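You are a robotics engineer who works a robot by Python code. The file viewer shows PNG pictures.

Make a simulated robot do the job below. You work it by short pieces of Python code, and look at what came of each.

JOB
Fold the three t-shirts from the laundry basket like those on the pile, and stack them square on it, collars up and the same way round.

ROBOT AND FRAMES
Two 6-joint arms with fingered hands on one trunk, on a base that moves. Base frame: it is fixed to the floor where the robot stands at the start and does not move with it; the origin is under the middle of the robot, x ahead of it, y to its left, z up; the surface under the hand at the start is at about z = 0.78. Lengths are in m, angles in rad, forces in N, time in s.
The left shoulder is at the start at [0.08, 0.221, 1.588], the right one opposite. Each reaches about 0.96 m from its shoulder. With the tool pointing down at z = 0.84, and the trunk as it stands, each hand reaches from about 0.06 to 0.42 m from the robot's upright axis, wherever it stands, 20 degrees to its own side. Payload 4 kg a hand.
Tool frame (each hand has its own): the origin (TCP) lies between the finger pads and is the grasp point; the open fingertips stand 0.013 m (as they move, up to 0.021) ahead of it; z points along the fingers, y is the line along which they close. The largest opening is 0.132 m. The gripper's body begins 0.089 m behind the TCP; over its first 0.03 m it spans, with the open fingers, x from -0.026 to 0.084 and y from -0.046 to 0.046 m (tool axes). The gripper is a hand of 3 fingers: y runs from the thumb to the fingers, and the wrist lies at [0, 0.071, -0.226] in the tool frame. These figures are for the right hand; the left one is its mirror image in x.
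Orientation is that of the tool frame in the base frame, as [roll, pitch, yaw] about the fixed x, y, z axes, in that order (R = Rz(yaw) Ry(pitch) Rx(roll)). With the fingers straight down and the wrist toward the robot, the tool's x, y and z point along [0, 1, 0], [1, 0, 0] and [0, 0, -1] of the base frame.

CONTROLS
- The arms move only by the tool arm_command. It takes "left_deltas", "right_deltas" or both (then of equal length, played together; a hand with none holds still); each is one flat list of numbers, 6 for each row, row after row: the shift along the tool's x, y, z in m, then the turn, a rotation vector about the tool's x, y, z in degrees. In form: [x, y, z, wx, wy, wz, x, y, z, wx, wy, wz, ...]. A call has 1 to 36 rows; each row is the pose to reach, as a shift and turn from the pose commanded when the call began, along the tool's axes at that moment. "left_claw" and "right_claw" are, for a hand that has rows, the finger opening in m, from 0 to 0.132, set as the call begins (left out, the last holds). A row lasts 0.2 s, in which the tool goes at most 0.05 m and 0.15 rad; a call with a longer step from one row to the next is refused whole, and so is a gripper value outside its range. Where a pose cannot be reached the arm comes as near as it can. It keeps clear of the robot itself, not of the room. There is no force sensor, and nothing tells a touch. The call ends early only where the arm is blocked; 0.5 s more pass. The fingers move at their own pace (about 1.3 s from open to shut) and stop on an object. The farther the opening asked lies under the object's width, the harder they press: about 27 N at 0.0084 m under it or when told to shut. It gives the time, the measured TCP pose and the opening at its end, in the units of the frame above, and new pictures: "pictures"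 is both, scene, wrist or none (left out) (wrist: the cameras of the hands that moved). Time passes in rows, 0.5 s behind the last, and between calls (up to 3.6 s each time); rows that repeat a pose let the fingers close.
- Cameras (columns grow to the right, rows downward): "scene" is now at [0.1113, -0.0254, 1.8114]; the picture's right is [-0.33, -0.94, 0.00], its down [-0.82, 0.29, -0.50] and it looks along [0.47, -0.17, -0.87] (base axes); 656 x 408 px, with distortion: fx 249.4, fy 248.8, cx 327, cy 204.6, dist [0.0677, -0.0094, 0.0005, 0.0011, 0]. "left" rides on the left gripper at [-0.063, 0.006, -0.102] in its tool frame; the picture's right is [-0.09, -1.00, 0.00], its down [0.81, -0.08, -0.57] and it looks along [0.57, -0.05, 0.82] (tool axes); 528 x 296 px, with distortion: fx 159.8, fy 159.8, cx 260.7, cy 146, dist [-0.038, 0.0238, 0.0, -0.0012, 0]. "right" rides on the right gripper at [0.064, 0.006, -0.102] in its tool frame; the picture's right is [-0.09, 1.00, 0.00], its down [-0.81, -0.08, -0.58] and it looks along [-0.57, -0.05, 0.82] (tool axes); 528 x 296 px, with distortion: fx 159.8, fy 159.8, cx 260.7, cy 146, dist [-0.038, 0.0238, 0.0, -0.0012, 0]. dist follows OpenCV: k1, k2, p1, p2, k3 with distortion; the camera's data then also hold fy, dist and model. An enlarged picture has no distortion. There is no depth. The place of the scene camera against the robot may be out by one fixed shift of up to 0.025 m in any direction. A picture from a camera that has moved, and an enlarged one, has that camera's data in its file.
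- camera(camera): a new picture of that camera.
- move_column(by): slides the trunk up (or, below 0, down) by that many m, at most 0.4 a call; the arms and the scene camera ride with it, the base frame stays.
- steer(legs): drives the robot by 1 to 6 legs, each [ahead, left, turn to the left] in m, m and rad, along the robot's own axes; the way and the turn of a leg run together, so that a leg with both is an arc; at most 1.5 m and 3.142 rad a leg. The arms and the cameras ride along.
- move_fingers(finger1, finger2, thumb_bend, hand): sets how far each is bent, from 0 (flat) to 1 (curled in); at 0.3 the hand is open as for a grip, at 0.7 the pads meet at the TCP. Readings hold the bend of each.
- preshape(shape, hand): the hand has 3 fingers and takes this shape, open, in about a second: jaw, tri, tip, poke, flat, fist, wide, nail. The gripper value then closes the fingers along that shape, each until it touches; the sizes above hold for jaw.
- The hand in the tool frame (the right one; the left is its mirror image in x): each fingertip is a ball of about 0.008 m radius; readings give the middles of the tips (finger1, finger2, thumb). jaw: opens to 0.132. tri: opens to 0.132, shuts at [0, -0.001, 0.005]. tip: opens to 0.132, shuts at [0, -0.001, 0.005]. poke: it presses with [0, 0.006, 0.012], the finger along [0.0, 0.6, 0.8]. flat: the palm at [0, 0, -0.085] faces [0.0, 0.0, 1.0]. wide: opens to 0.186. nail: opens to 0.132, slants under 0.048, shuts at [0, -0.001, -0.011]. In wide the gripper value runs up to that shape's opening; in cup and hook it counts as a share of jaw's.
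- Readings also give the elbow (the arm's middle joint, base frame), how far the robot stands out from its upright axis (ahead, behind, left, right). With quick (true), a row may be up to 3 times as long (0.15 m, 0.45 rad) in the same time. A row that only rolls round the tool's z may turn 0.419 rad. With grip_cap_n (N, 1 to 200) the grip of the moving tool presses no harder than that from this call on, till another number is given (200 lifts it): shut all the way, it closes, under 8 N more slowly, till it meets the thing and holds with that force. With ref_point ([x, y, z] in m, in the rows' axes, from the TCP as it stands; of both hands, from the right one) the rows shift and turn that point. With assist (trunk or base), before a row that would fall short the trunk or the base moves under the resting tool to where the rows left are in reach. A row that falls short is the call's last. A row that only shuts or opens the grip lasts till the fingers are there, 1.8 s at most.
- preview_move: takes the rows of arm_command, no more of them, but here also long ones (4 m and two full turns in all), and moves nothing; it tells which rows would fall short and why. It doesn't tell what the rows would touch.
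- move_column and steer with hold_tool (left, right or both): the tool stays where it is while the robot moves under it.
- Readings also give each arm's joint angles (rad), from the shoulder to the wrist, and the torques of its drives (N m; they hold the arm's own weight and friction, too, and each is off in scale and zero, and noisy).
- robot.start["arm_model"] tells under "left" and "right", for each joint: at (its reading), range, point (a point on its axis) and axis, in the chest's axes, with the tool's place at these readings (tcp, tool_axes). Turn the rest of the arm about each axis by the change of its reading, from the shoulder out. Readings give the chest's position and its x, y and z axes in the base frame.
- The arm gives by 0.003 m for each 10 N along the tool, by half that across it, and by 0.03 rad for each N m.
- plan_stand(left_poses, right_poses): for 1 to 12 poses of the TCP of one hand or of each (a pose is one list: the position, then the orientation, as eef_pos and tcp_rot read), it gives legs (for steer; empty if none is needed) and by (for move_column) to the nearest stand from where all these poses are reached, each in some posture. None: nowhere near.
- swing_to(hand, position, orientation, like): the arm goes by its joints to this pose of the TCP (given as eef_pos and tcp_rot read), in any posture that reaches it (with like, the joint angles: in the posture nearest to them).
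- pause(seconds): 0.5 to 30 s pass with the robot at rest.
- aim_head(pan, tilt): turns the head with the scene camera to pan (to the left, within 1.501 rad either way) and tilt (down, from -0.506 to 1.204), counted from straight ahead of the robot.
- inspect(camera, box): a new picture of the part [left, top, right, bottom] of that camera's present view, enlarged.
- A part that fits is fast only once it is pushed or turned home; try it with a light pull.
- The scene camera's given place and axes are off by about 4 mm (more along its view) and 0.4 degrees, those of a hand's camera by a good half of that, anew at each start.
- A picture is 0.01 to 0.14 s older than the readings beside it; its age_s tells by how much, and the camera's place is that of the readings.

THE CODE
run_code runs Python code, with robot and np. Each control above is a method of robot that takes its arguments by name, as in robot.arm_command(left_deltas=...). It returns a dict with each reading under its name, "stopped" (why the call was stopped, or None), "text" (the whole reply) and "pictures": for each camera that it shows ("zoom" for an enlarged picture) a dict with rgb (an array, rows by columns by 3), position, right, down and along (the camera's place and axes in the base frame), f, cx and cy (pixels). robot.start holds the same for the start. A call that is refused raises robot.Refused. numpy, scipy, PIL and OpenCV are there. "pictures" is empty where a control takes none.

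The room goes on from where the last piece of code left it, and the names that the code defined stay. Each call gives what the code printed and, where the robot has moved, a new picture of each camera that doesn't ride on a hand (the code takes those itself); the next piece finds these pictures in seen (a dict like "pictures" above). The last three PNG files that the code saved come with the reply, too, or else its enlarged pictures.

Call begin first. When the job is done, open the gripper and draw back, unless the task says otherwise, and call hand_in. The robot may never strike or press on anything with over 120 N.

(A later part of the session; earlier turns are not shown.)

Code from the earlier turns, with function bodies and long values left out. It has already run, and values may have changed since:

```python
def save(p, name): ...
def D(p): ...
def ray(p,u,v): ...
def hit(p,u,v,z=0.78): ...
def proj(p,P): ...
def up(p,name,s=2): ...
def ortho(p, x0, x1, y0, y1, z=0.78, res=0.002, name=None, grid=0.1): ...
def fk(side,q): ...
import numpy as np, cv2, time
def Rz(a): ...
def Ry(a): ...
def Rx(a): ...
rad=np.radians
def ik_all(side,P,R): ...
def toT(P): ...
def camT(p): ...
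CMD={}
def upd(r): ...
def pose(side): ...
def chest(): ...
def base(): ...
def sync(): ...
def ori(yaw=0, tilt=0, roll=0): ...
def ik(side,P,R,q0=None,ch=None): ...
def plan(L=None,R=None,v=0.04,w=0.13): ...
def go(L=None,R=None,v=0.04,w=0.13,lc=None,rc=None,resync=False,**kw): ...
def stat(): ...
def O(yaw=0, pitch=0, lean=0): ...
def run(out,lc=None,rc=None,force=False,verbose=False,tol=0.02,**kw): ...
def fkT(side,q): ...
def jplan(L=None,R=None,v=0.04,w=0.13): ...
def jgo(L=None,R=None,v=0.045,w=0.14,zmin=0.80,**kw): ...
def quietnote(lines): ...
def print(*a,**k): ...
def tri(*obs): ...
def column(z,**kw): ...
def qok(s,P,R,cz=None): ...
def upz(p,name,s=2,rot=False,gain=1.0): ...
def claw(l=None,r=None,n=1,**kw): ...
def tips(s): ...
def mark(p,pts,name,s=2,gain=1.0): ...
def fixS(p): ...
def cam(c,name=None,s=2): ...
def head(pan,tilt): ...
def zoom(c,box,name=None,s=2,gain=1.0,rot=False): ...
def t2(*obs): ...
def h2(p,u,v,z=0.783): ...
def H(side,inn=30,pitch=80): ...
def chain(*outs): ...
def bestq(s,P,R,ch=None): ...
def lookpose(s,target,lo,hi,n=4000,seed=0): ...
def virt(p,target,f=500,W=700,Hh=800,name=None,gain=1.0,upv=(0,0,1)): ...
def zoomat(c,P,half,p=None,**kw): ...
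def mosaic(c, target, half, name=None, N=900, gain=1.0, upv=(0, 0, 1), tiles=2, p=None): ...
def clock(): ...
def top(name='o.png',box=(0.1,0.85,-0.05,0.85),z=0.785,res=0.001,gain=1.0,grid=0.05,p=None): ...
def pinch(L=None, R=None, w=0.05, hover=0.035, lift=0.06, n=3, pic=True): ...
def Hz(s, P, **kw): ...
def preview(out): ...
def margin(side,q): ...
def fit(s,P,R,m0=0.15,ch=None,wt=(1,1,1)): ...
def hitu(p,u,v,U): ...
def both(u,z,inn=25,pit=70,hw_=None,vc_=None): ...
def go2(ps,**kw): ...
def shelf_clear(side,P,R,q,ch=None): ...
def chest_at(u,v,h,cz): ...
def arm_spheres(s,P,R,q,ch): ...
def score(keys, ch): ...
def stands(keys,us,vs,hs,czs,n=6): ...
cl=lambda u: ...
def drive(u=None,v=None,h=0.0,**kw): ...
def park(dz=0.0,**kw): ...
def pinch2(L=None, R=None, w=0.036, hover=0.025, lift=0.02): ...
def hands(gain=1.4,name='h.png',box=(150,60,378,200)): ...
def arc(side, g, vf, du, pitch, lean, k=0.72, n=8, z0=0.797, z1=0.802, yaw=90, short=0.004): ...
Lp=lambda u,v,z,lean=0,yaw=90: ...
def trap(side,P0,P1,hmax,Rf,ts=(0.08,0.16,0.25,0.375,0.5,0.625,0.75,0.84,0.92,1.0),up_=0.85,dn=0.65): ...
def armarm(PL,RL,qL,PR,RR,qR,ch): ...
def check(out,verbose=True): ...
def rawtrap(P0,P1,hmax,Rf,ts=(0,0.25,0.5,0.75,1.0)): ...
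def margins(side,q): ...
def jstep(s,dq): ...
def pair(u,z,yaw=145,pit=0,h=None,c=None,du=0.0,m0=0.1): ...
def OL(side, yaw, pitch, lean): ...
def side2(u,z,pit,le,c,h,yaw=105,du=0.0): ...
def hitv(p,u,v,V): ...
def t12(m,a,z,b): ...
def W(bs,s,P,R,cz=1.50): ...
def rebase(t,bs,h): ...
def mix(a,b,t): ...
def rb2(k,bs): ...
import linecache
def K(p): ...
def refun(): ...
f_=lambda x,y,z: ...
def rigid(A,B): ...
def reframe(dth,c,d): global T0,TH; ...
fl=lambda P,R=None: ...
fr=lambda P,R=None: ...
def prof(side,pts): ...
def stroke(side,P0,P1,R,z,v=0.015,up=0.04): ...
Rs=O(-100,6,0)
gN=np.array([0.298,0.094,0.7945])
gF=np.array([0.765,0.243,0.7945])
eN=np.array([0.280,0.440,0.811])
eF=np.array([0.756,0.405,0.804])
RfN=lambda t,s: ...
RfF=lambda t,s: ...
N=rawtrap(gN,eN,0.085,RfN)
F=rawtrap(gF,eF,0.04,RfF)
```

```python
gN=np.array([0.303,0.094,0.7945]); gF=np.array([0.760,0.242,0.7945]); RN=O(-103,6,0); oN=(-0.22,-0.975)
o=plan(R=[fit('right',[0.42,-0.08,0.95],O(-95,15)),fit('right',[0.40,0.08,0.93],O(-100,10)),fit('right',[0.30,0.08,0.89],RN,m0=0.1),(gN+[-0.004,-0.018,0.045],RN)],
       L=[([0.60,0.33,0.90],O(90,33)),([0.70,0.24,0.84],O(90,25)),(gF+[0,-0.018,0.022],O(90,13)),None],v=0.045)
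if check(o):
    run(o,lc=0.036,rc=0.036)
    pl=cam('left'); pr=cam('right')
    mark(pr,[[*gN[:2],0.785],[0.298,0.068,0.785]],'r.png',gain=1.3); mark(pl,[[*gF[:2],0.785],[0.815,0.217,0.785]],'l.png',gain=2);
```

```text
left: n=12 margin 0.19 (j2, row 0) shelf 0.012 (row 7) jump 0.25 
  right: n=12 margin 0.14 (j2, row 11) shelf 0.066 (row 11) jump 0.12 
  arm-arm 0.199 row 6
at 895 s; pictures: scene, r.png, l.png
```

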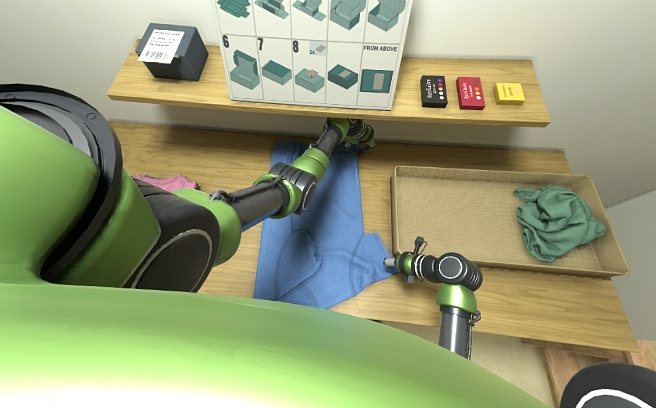

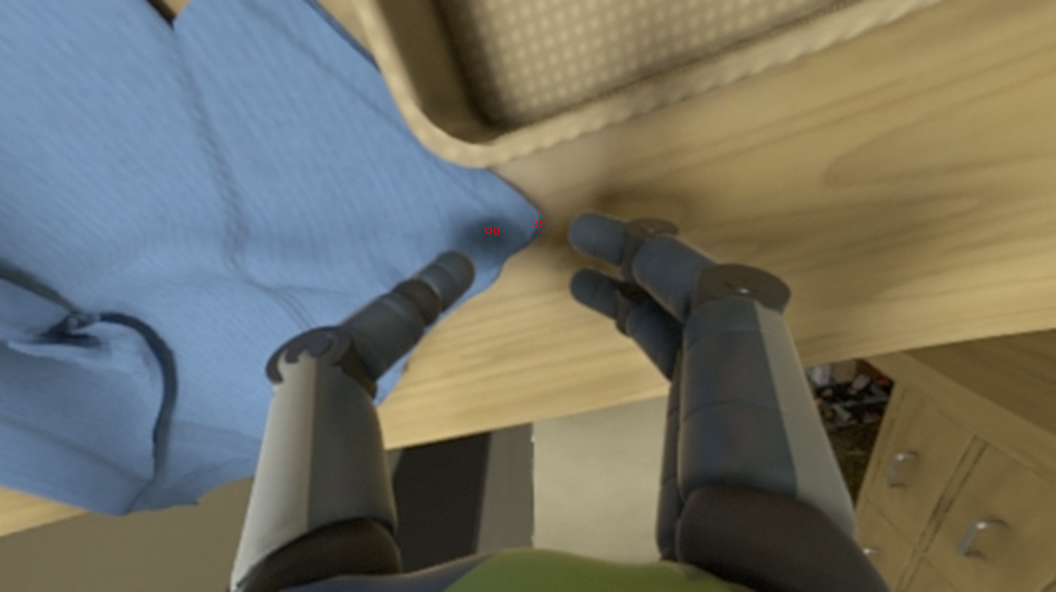

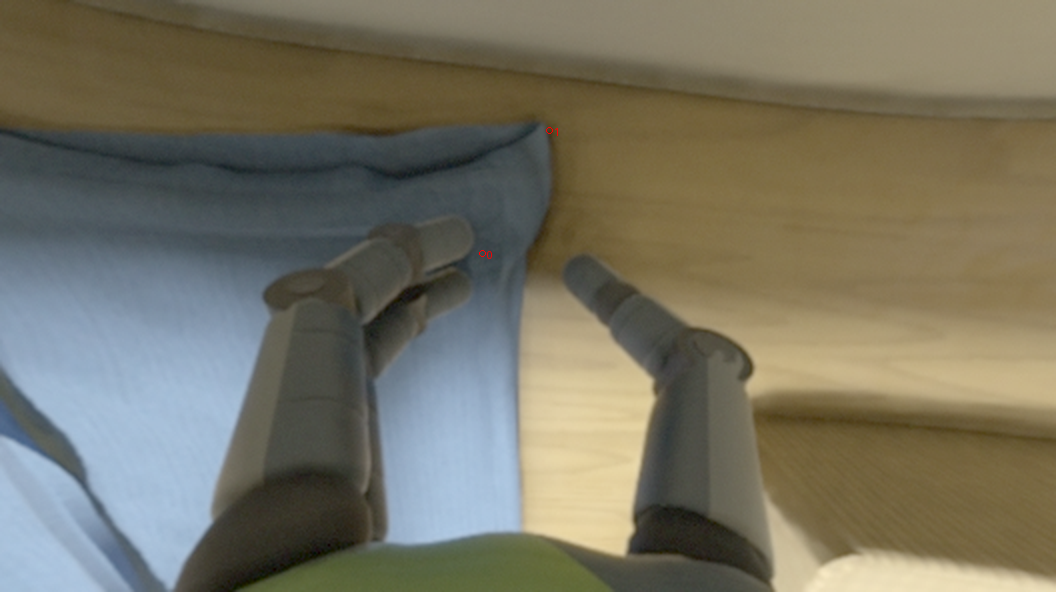

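```python
print([hit(pr,x/2,y/2,0.86).round(3) for x,y in ((490,166),(600,128),(750,75))])
gN=np.array([0.301,0.094,0.7945]); gF=np.array([0.763,0.241,0.7945])
rim=min(hit(pr,x/2,y/2,0.86)[0] for x,y in ((490,166),(600,128),(750,75)))
assert rim>0.328
pinch2(R=(gN,RN,oN),L=(gF,O(90,12,3),(0,-1)),hover=0.018,lift=0.018)
hands(1.6)
```

```text
[array([0.339, 0.07 , 0.86 ]), array([0.339, 0.041, 0.86 ]), array([0.339, 0.006, 0.86 ])]
left down [0.0011 0.0003 0.0018] 0.035
right down [-0.0002 -0.0012  0.0021] 0.0366
left shut 0.0001 [0.71, 0.7, 0.7]
right shut 0.0 [0.7, 0.7, 0.7]
left up 0.0001 [0.71, 0.71, 0.7]
right up 0.0 [0.71, 0.71, 0.7]
at 900 s; pictures: scene, h.png
```

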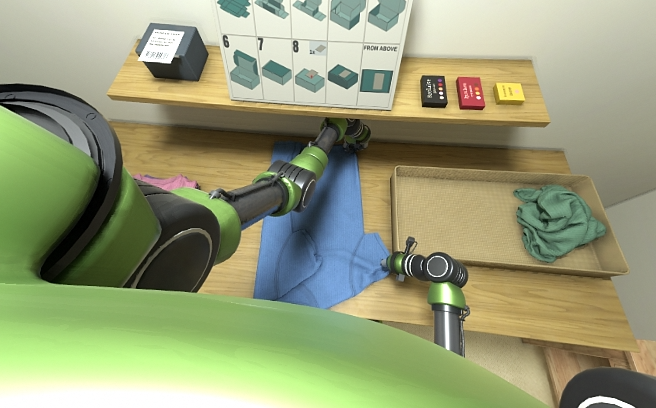

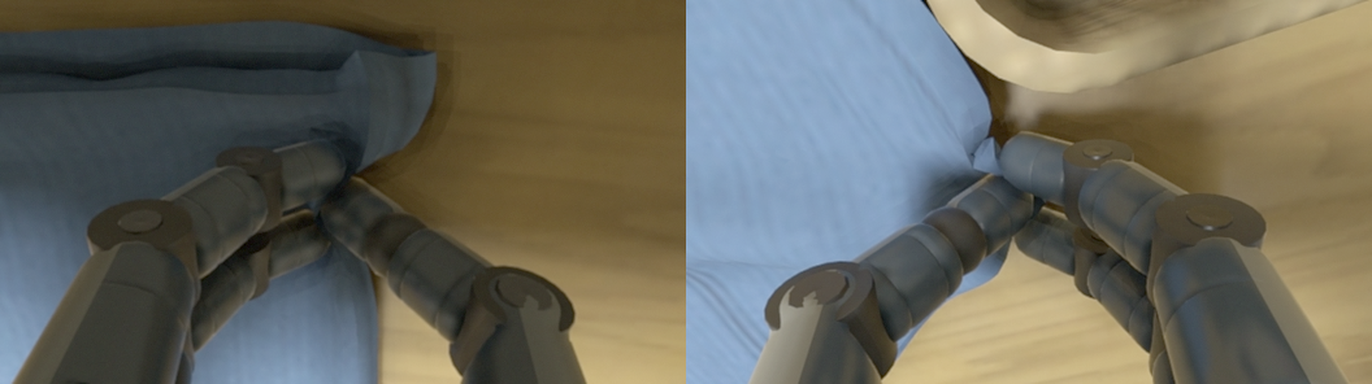

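```python
N=trap('right',[0.301,0.094,0.813],[0.282,0.435,0.814],0.085,lambda t,s:O(-103+10*t,6-6*t,13*t))
F=trap('left',[0.763,0.241,0.808],[0.755,0.402,0.804],0.04,lambda t,s:O(90,16+9*s,-10*s-5*t))
go(L=F,R=N,v=0.033,verbose=True)
top('o.png',box=(0.08,0.86,0.0,0.65),res=0.0008,gain=1.2); cam('left','l.png'); cam('right','r.png');
```

```text
left: n=18 margin 0.74 (j5, row 17) shelf 0.019 (row 0) jump 0.09 
  right: n=18 margin 0.22 (j2, row 0) shelf 0.051 (row 0) jump 0.11 
  arm-arm 0.058 row 16
at 905 s; pictures: scene, o.png, l.png, r.png
```

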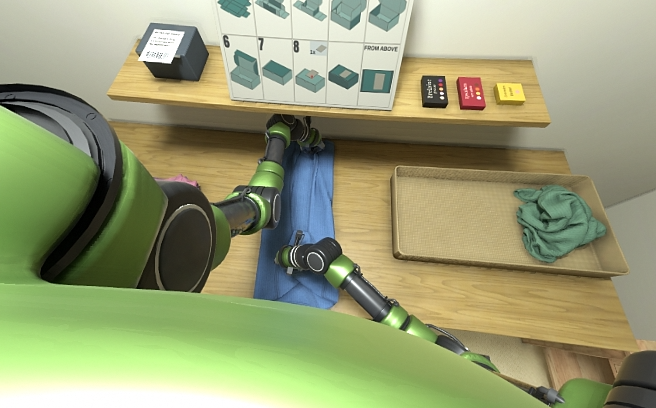

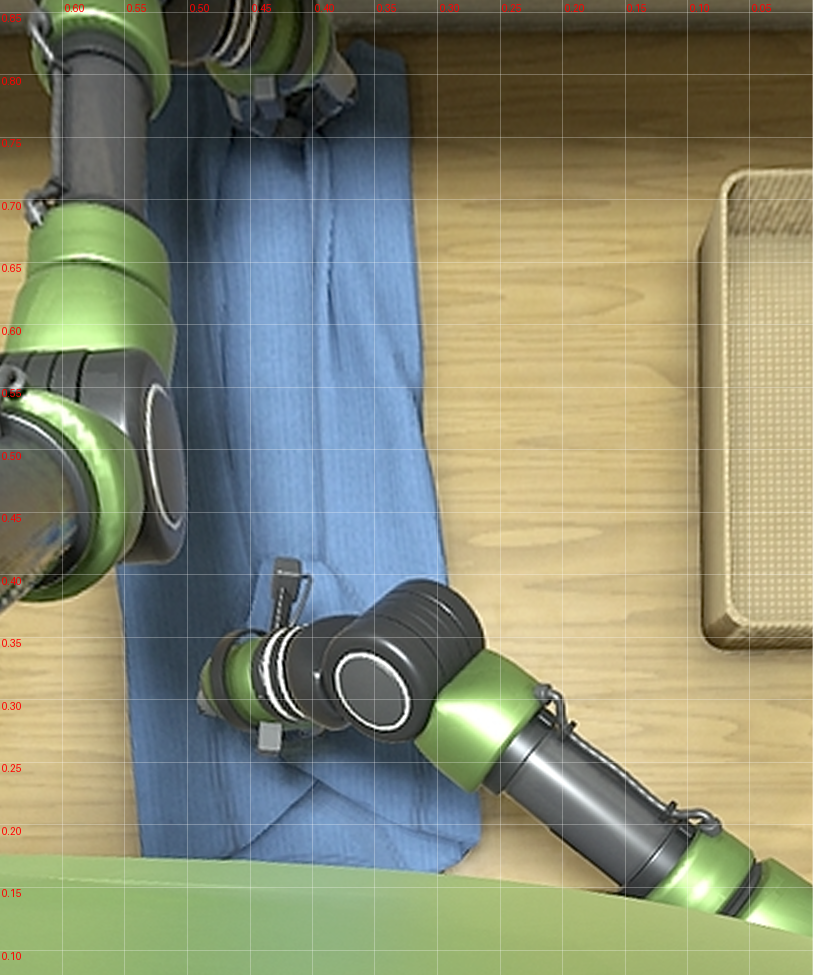

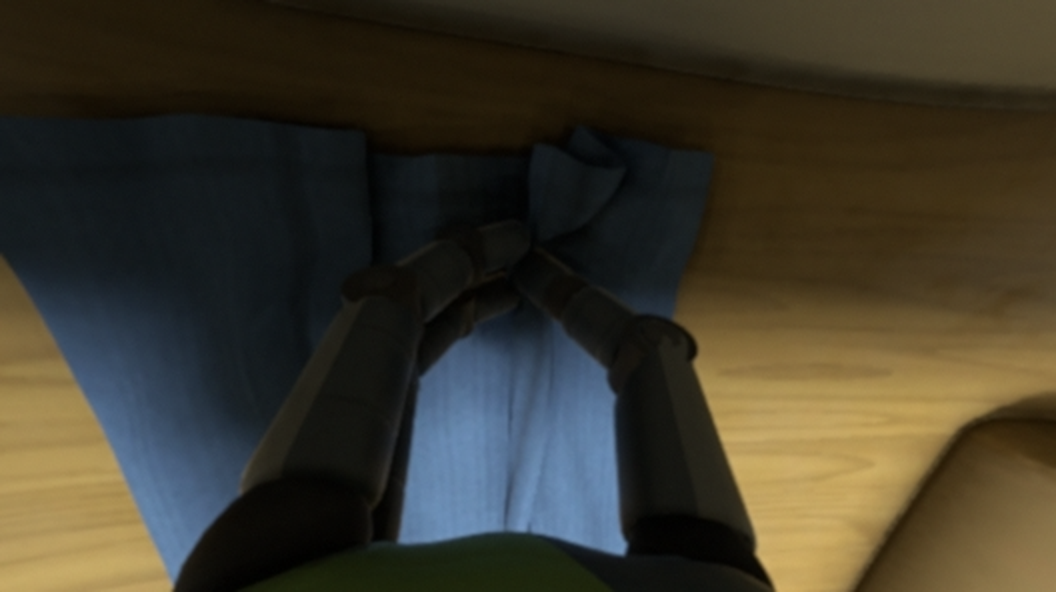

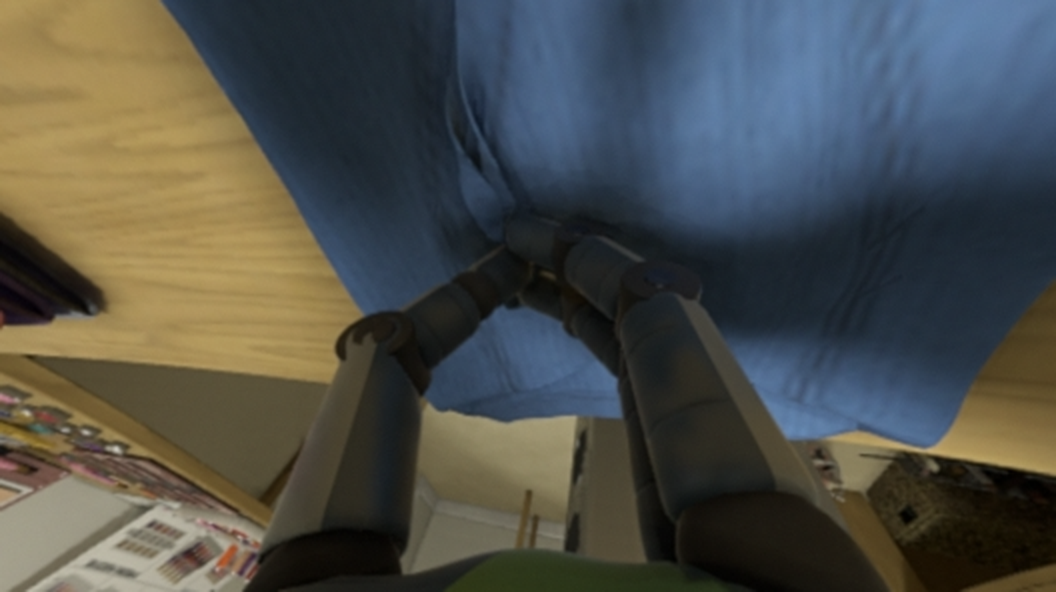

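```python
PN,RN_=CMD['right']; PF,RF_=CMD['left']
go(R=[(PN+[-0.002,0.02,0.01],RN_),(PN+[-0.004,0.040,0.0],RN_)],L=[(PF+[0.0,0.004,0.004],RF_),(PF+[0.0,0.008,0.0],RF_)],v=0.012,verbose=True)
top('o.png',box=(0.08,0.86,0.0,0.65),res=0.0008,gain=1.2);
```

```text
left: n=4 margin 0.73 (j5, row 1) shelf 0.028 (row 0) jump 0.01 
  right: n=4 margin 0.40 (j2, row 3) shelf 0.115 (row 3) jump 0.04 
  arm-arm 0.041 row 3
at 907 s; pictures: scene, o.png
```

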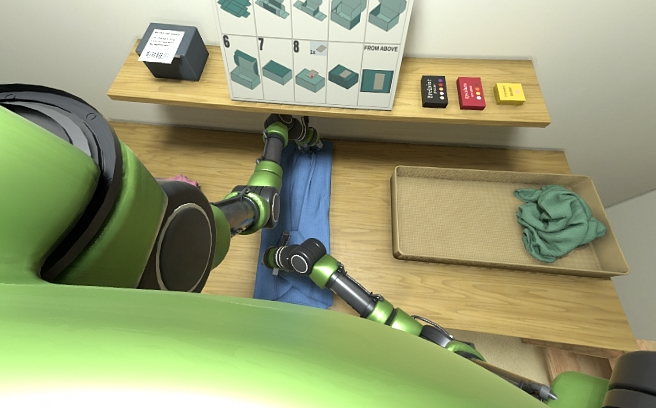

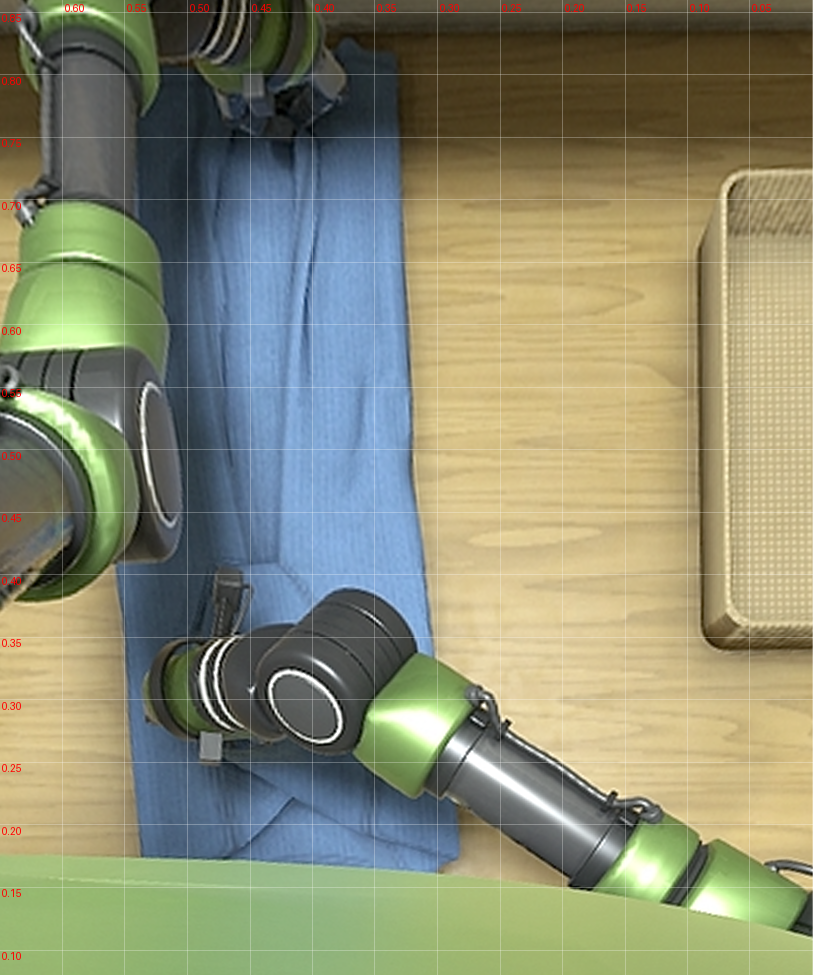

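```python
claw(0.028,0.028,n=2)
PN,RN_=CMD['right']; PF,RF_=CMD['left']
go(R=[(PN+[0,0.008,0.03],RN_),(PN+[0.03,-0.10,0.08],O(-95,3,10)),([0.40,0.14,0.94],O(-100,10))],L=[(PF+[0,0.008,0.02],RF_),(PF+[-0.01,0.012,0.032],O(90,25,-5)),None],v=[0.015,0.045,0.045],verbose=True)
go(L=[([0.66,0.47,0.88],O(90,35,0)),fit('left',[0.55,0.62,0.96],O(90,40,0))],R=[fit('right',[0.42,0.0,0.96],O(-100,15)),fit('right',[0.38,-0.12,0.98],O(-100,25))],v=0.045)
drive(-0.10,0.42,0.0); park()
p=head(0,1.1); top('o0.png',box=(0.08,0.86,0.15,0.70),z=0.79,res=0.0007,gain=1.3);
```

```text
left: n=12 margin 0.67 (j5, row 2) shelf 0.021 (row 3) jump 0.08 
  right: n=12 margin 0.34 (j2, row 11) shelf 0.125 (row 0) jump 0.12 
  arm-arm 0.009 row 3
at 920 s; pictures: scene, o0.png
```

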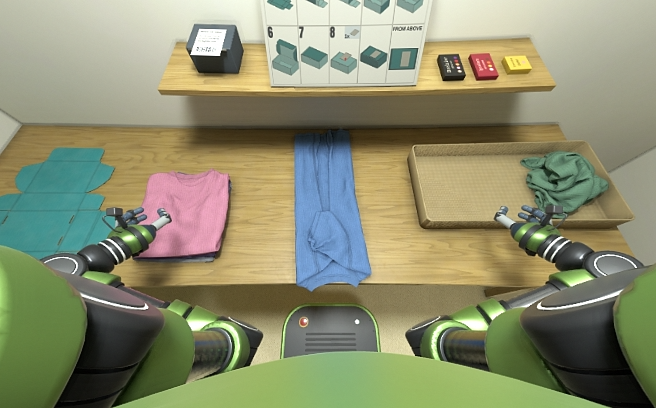

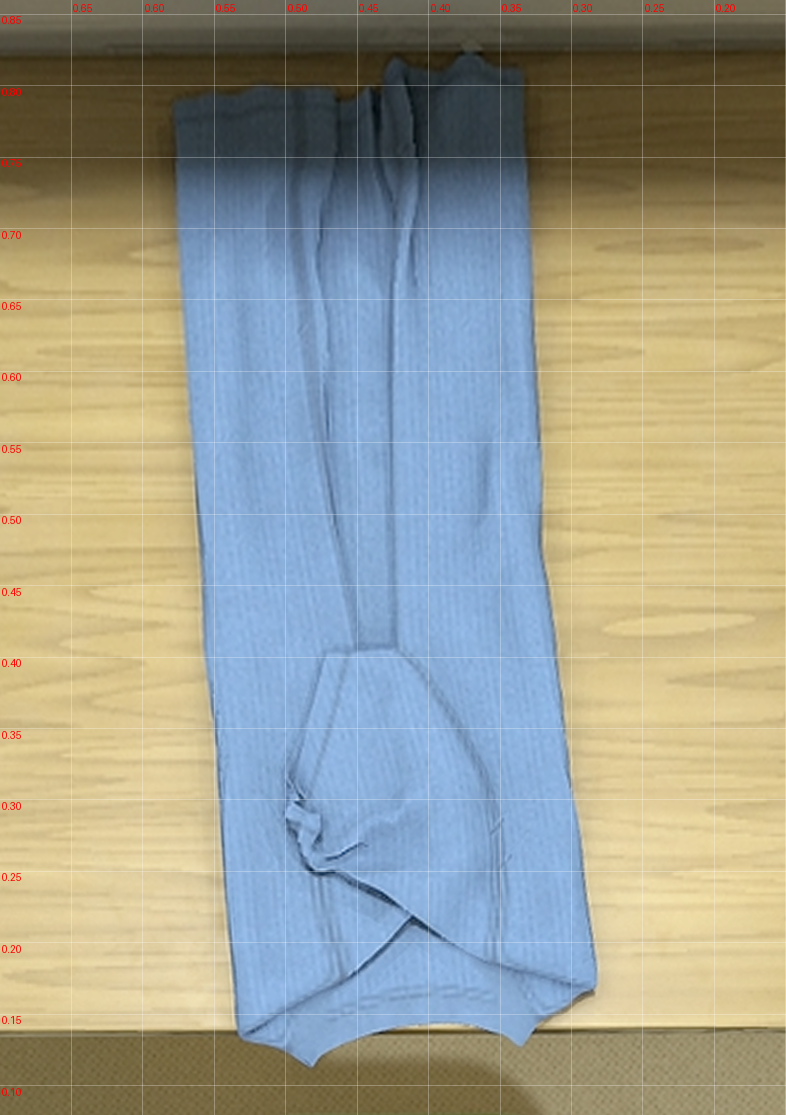

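```python
Rs=O(95,6,0)
jgo(L=fit('left',[0.29,0.46,0.89],Rs,m0=0.1),lc=0.0)
stroke('left',(0.283,0.435),(0.270,0.535),Rs,0.808)
go(L=fit('left',[0.40,0.70,0.94],O(95,20)),v=0.045)
top('o0.png',box=(0.10,0.45,0.25,0.60),z=0.795,res=0.0004,gain=1.1);
```

```text
at 929 s; pictures: scene, o0.png
```

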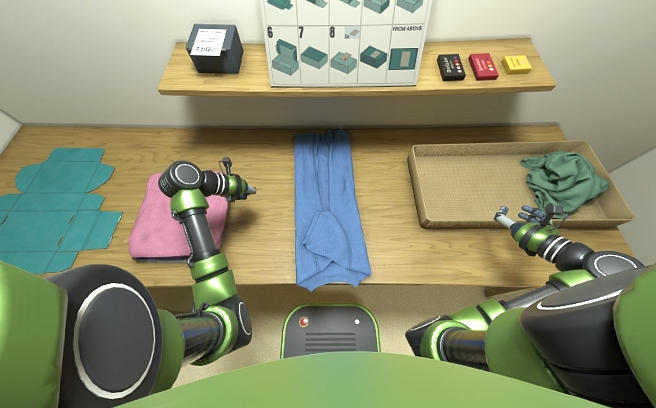

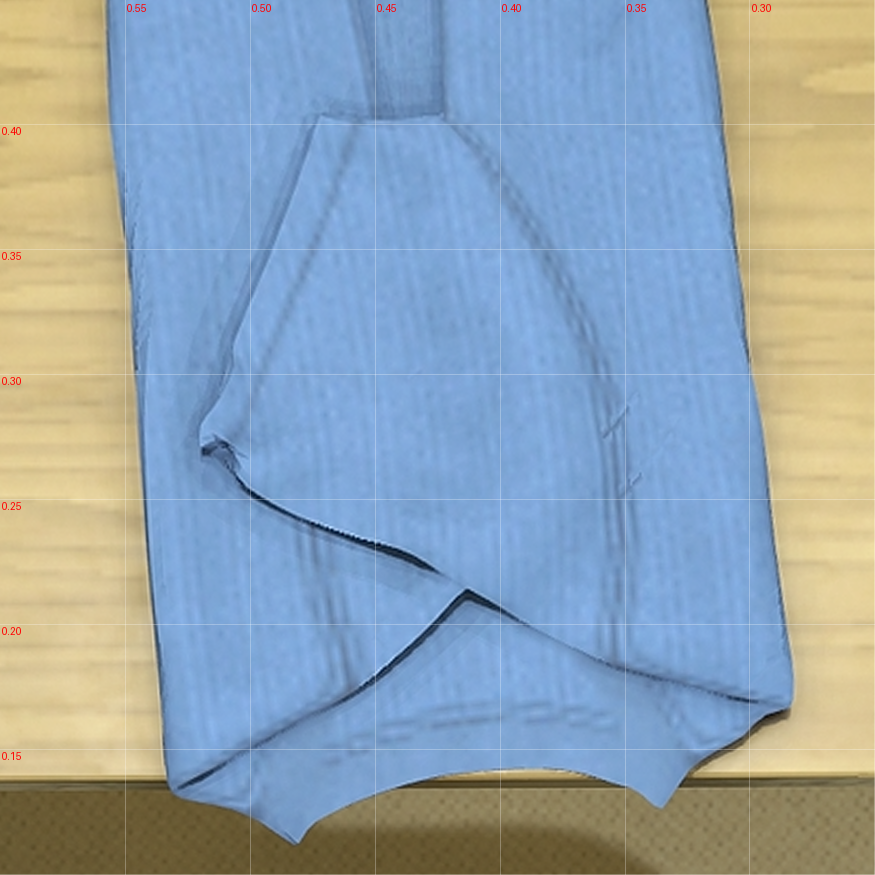

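```python
drive(0.02,0.30,0.0); column(1.39)
Rs=O(90,28,0)
go(L=[fit('left',[0.60,0.45,0.88],O(90,35)),([0.72,0.385,0.84],Rs)],v=0.045,verbose=True)
pl=cam('left','l.png')
```

```text
left: n=8 margin 0.35 (j5, row 0) shelf 0.018 (row 7) jump 0.18 
  arm-arm 0.275 row 3
at 935 s; pictures: scene, l.png
```

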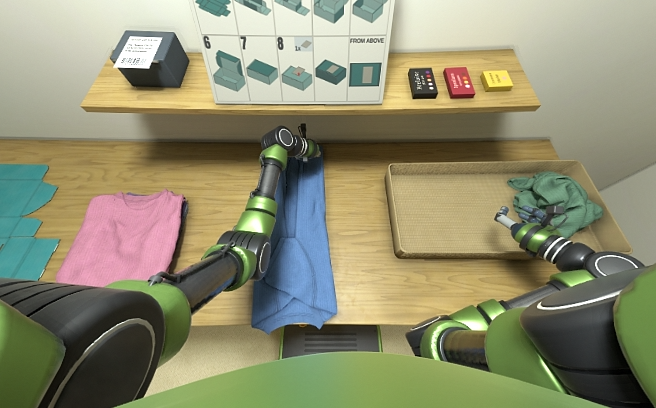

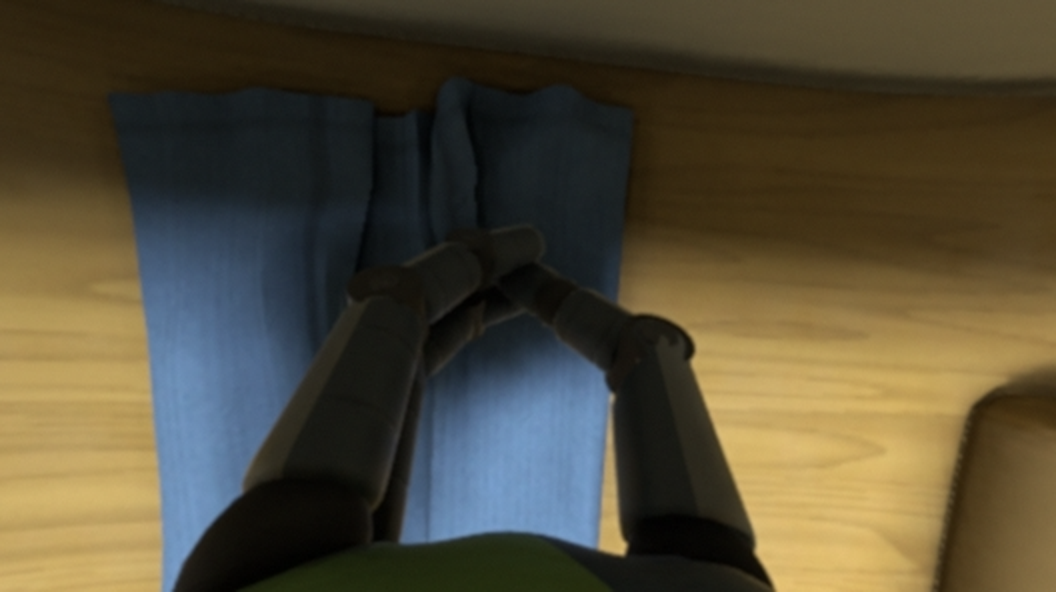

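```python
go(L=[([0.775,0.385,0.825],Rs),([0.778,0.388,0.806],Rs),([0.778,0.468,0.806],Rs),([0.775,0.47,0.83],Rs),([0.72,0.42,0.845],Rs)],v=[0.03,0.012,0.012,0.02,0.04],verbose=True)
zl=zoom('left',[40,20,340,170],'l.png',gain=2.0)
```

```text
left: n=15 margin 0.70 (j3, row 3) shelf 0.013 (row 14) jump 0.21 
  arm-arm 0.301 row 14
at 938 s; pictures: scene, l.png
```

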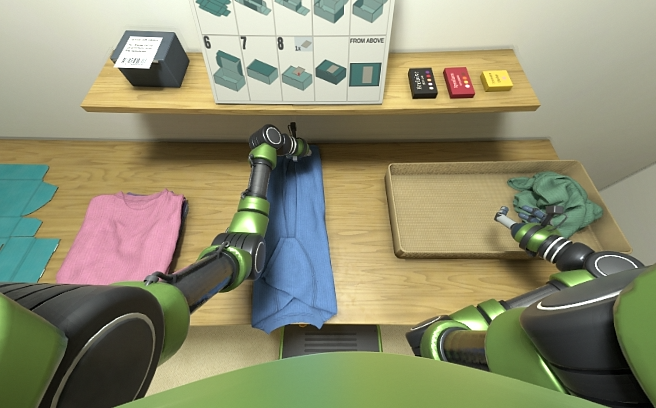

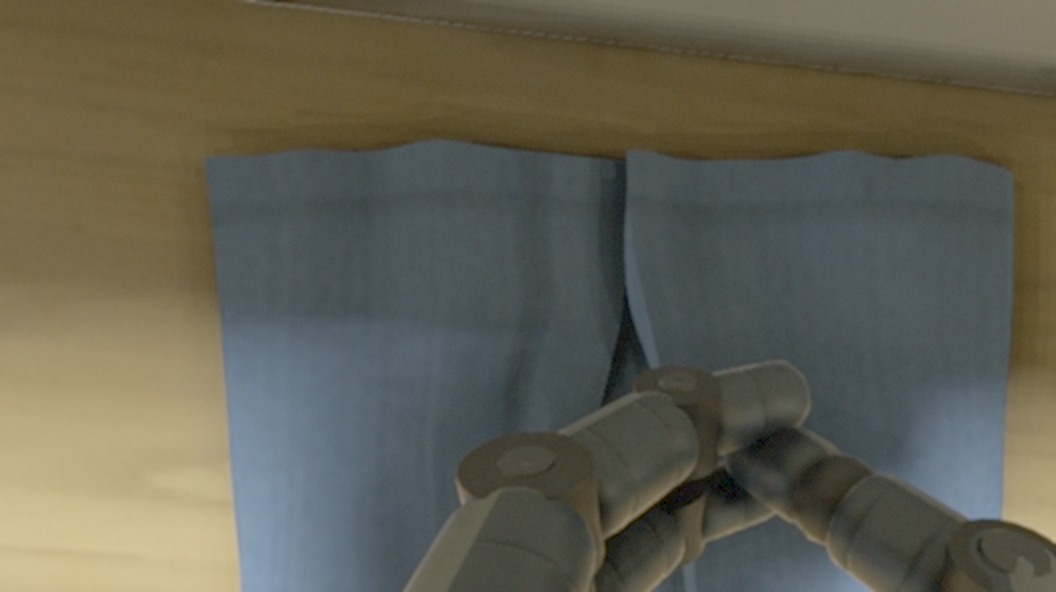

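```python
go(L=[fit('left',[0.60,0.50,0.89],O(90,35)),fit('left',[0.50,0.70,0.97],O(95,35))],v=0.045)
drive(-0.16,0.42,0.0); column(1.5); park()
top('o0.png',box=(0.08,0.86,0.15,0.70),z=0.79,res=0.0007,gain=1.3);
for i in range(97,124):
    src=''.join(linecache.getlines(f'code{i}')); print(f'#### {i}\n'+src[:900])
```

```text
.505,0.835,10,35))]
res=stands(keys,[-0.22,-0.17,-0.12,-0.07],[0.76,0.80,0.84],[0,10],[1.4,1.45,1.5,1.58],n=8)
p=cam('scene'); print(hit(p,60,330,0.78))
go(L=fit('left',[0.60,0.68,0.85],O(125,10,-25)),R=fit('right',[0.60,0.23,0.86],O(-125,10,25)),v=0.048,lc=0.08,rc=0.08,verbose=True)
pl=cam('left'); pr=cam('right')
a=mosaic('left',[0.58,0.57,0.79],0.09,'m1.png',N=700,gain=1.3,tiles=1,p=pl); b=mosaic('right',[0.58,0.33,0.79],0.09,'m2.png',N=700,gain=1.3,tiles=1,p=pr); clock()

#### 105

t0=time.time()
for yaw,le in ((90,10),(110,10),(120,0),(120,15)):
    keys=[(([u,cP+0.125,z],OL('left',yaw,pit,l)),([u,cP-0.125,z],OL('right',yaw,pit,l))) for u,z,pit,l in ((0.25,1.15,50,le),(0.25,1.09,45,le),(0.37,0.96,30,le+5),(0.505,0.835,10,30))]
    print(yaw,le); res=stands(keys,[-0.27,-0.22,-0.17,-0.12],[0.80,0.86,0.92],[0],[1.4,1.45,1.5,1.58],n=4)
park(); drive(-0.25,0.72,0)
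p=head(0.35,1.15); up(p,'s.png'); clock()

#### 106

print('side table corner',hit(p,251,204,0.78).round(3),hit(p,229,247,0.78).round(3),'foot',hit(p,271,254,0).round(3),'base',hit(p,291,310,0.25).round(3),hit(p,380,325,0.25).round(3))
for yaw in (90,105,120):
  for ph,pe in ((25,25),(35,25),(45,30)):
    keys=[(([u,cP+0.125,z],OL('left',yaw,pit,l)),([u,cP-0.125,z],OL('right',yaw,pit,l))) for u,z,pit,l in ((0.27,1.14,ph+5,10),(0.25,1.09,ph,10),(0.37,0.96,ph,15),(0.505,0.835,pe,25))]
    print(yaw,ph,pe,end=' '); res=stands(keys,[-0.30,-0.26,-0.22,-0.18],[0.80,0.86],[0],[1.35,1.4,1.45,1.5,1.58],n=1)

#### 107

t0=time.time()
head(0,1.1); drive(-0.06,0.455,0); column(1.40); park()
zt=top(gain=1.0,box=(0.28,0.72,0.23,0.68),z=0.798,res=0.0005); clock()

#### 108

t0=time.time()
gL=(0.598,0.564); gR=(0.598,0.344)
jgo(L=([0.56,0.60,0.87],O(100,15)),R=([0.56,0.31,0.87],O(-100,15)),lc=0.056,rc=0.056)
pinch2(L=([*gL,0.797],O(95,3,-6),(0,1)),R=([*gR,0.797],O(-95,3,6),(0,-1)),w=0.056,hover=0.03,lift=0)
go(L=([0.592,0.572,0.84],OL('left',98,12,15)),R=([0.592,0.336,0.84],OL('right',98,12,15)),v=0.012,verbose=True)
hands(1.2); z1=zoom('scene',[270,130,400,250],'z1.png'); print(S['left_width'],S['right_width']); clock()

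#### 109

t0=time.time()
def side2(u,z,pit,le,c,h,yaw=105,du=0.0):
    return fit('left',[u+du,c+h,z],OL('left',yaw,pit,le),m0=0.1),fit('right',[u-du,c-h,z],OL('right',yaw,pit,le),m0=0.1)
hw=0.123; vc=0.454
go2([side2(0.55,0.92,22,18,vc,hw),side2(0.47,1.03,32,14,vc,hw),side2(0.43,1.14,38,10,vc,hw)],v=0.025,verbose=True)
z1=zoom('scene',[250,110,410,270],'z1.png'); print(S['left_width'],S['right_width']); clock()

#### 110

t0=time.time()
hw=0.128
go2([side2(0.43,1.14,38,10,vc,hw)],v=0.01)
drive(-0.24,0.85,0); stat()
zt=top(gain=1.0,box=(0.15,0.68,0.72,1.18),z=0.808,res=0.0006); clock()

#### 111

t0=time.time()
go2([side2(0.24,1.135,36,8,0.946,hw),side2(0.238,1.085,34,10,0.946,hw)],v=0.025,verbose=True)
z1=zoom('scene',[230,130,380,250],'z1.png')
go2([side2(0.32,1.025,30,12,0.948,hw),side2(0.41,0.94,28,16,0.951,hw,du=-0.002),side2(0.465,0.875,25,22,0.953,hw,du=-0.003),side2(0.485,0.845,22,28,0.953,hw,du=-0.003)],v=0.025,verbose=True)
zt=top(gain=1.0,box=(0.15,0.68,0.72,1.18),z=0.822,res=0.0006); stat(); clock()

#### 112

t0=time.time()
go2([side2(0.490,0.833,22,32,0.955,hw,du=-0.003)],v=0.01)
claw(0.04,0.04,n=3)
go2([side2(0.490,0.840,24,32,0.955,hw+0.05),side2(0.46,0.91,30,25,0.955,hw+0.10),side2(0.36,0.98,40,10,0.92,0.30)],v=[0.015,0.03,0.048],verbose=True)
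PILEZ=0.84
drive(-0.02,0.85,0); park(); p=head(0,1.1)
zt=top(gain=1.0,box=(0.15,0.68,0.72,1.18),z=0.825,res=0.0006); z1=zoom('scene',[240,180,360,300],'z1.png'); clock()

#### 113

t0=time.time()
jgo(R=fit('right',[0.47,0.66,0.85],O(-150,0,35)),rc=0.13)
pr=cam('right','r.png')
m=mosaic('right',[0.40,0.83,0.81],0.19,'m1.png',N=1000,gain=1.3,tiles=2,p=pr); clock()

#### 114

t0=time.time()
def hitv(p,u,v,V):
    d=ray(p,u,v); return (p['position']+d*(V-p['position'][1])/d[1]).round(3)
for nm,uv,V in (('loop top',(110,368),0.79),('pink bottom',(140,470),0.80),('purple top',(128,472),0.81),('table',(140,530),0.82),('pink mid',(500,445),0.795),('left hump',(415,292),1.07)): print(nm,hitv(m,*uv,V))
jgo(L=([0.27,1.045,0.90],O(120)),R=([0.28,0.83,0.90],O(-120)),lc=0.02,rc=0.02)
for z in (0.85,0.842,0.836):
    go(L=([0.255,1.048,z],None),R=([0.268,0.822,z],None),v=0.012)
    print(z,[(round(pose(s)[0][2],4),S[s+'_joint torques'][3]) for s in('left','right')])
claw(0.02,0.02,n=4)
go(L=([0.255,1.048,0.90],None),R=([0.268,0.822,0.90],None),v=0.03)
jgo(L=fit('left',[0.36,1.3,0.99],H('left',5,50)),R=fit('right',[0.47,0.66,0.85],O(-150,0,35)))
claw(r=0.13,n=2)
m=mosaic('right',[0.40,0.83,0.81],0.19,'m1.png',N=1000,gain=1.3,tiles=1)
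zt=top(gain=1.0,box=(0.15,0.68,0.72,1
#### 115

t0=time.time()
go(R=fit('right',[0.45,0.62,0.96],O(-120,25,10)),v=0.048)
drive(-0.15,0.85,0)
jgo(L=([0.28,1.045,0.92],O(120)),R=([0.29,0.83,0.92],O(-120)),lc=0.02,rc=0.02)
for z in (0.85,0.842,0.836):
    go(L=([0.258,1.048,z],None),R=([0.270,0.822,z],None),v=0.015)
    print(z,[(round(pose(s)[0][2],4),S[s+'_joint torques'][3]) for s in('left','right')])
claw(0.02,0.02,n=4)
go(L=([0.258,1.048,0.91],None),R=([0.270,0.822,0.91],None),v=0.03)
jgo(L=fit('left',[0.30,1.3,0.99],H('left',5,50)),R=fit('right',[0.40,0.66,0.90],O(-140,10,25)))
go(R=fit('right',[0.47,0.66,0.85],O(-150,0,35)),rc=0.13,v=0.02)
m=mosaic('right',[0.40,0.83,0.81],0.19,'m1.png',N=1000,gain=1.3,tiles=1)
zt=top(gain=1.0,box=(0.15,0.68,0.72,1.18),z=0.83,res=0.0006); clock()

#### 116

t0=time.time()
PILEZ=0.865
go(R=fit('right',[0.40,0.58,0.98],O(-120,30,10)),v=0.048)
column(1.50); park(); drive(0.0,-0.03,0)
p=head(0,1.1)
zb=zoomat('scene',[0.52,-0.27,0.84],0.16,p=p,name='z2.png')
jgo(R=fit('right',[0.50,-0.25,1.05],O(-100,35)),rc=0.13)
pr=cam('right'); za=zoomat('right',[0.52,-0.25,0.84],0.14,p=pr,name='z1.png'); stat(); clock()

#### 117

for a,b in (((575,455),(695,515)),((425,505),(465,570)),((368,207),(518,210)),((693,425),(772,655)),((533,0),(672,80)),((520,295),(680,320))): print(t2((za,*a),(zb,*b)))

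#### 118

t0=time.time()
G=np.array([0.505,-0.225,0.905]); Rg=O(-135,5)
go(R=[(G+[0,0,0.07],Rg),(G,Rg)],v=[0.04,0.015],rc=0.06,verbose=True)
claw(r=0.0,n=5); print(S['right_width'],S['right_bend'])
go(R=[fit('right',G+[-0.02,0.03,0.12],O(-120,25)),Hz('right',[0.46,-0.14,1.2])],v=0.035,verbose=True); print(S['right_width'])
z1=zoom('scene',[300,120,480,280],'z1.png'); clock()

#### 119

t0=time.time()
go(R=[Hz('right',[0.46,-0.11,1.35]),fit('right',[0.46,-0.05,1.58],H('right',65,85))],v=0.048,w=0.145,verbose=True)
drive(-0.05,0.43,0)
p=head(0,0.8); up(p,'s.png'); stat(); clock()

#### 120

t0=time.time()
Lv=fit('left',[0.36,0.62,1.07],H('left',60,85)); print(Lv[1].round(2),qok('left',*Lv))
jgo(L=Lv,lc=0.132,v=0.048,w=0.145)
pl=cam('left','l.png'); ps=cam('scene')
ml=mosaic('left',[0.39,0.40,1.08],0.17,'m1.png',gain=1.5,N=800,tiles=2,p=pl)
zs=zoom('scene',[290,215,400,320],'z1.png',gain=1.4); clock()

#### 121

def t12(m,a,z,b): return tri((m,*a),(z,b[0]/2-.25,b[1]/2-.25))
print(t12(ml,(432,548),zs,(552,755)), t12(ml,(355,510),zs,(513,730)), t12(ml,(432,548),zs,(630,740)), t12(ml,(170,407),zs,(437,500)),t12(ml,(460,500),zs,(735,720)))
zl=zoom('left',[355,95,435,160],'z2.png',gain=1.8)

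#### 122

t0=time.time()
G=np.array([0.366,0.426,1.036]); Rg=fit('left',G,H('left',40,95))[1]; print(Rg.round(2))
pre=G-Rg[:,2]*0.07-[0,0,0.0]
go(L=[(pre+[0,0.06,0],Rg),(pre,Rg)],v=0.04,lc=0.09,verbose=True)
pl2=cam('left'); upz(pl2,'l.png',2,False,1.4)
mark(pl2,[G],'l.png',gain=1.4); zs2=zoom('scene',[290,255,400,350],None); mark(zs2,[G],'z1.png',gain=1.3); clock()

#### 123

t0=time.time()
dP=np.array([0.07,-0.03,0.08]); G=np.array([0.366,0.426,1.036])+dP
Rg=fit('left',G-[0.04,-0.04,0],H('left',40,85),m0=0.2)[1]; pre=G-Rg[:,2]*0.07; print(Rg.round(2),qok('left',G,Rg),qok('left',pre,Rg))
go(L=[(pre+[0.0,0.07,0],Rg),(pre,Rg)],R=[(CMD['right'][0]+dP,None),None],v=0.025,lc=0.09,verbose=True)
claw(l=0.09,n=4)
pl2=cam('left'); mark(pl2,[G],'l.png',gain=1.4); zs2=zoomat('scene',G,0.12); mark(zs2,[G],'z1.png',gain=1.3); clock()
at 947 s; pictures: scene, o0.png
```

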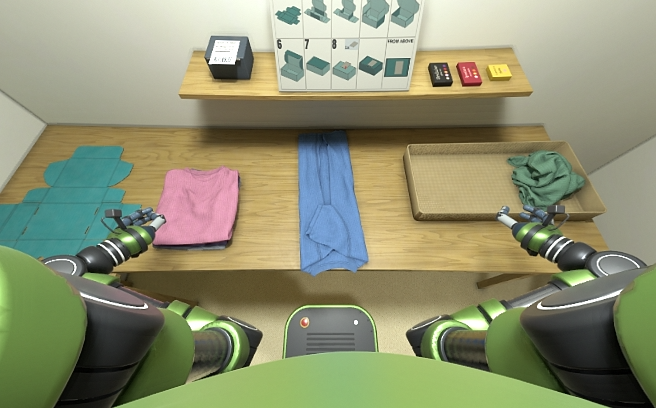

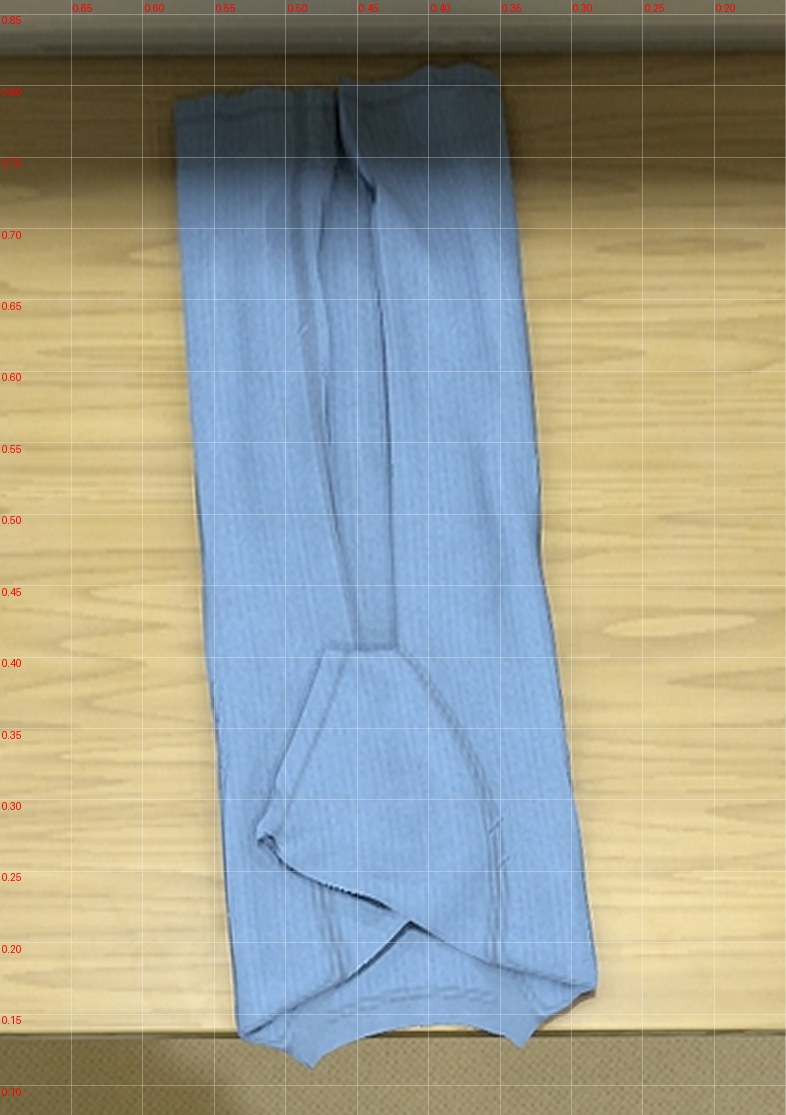

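```python
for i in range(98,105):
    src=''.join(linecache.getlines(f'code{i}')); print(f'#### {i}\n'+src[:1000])
top('o0.png',box=(0.08,0.28,0.24,0.58),z=0.788,res=0.0003,gain=1.1,grid=0.02);
```

```text
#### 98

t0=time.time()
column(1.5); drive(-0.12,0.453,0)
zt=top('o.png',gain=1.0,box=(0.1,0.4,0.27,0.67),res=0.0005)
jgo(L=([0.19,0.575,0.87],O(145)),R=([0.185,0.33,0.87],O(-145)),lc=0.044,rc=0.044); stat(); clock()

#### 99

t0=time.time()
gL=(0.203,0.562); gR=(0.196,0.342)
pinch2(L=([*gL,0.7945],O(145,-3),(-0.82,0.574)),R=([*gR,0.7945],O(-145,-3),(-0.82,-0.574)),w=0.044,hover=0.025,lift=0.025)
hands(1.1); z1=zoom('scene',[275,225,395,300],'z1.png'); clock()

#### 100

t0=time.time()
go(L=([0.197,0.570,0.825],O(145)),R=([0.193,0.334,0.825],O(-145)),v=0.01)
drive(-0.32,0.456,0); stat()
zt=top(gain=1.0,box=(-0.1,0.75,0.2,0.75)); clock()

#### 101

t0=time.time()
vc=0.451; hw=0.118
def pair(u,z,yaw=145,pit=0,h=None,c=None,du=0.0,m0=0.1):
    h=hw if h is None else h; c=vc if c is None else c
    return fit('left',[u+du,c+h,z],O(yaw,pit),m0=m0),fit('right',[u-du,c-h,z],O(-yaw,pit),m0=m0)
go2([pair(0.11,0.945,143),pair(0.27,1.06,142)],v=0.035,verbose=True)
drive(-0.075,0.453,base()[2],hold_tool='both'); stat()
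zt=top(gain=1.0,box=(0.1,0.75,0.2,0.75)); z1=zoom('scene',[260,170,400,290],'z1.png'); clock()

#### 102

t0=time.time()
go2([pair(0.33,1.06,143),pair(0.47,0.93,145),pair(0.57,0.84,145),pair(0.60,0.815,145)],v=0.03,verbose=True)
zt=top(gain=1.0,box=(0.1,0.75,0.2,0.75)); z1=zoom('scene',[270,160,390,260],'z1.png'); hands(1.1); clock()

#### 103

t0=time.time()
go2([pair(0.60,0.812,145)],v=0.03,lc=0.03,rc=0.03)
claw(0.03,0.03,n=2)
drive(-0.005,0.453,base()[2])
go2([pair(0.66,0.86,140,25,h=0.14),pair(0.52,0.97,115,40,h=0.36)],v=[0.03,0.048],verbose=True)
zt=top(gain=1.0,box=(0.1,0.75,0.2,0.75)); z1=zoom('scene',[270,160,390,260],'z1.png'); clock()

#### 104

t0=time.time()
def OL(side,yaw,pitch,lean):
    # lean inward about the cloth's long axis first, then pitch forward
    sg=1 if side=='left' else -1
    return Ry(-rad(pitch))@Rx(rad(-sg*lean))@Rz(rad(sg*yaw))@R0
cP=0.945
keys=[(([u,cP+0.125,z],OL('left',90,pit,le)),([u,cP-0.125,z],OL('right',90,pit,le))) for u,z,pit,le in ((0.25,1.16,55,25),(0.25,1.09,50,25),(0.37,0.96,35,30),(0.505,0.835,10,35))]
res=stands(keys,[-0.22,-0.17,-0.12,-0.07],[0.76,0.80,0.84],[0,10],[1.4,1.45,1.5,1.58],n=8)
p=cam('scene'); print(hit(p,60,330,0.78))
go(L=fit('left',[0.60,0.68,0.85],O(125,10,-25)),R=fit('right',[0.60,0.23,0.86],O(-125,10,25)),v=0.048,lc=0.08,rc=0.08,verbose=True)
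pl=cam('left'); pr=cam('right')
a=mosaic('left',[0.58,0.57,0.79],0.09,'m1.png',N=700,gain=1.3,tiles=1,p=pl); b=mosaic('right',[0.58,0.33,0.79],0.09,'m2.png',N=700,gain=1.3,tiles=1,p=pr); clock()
at 947 s; pictures: o0.png
```

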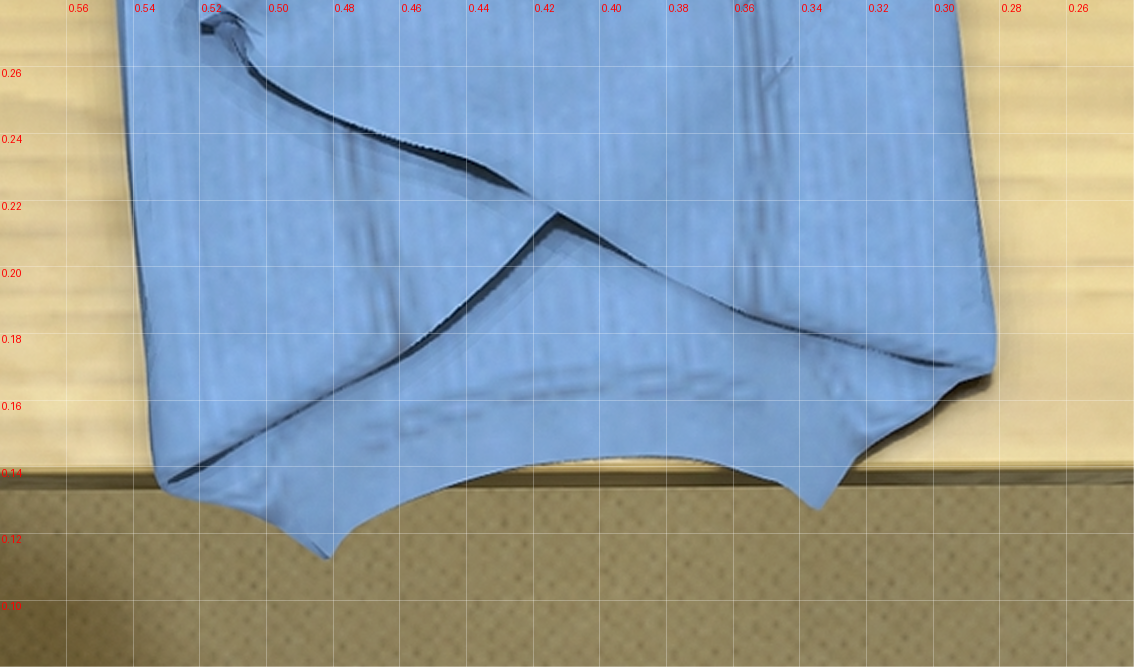

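```python
gL=np.array([0.161,0.513,0.7945]); gR=np.array([0.189,0.303,0.7945]); RL_=O(140,-2); RR_=O(-135,-2)
jgo(L=fit('left',[0.24,0.56,0.90],O(135,5),m0=0.12),R=fit('right',[0.26,0.27,0.90],O(-130,5),m0=0.12),lc=0.044,rc=0.044)
go(L=(gL+[-0.017,0.014,0.05],RL_),R=(gR+[-0.016,-0.016,0.05],RR_),v=0.04,verbose=True)
pinch2(L=(gL,RL_,(-0.77,0.64)),R=(gR,RR_,(-0.707,-0.707)),w=0.044,hover=0.025,lift=0.025)
hands(1.1); z1=zoom('scene',[275,215,395,290],'z1.png')
```

```text
left: n=3 margin 0.22 (j2, row 0) shelf 0.148 (row 2) jump 0.13 
  right: n=3 margin 0.20 (j2, row 1) shelf 0.148 (row 2) jump 0.06 
  arm-arm 0.142 row 2 
left down [ 0.0012 -0.0002  0.0031] 0.0435
right down [ 0.0024 -0.0002  0.0034] 0.0431
left shut 0.0002 [0.71, 0.7, 0.69]
right shut 0.0 [0.7, 0.7, 0.7]
left up 0.0002 [0.71, 0.75, 0.74]
right up 0.0 [0.72, 0.71, 0.7]
at 958 s; pictures: scene, h.png, z1.png
```

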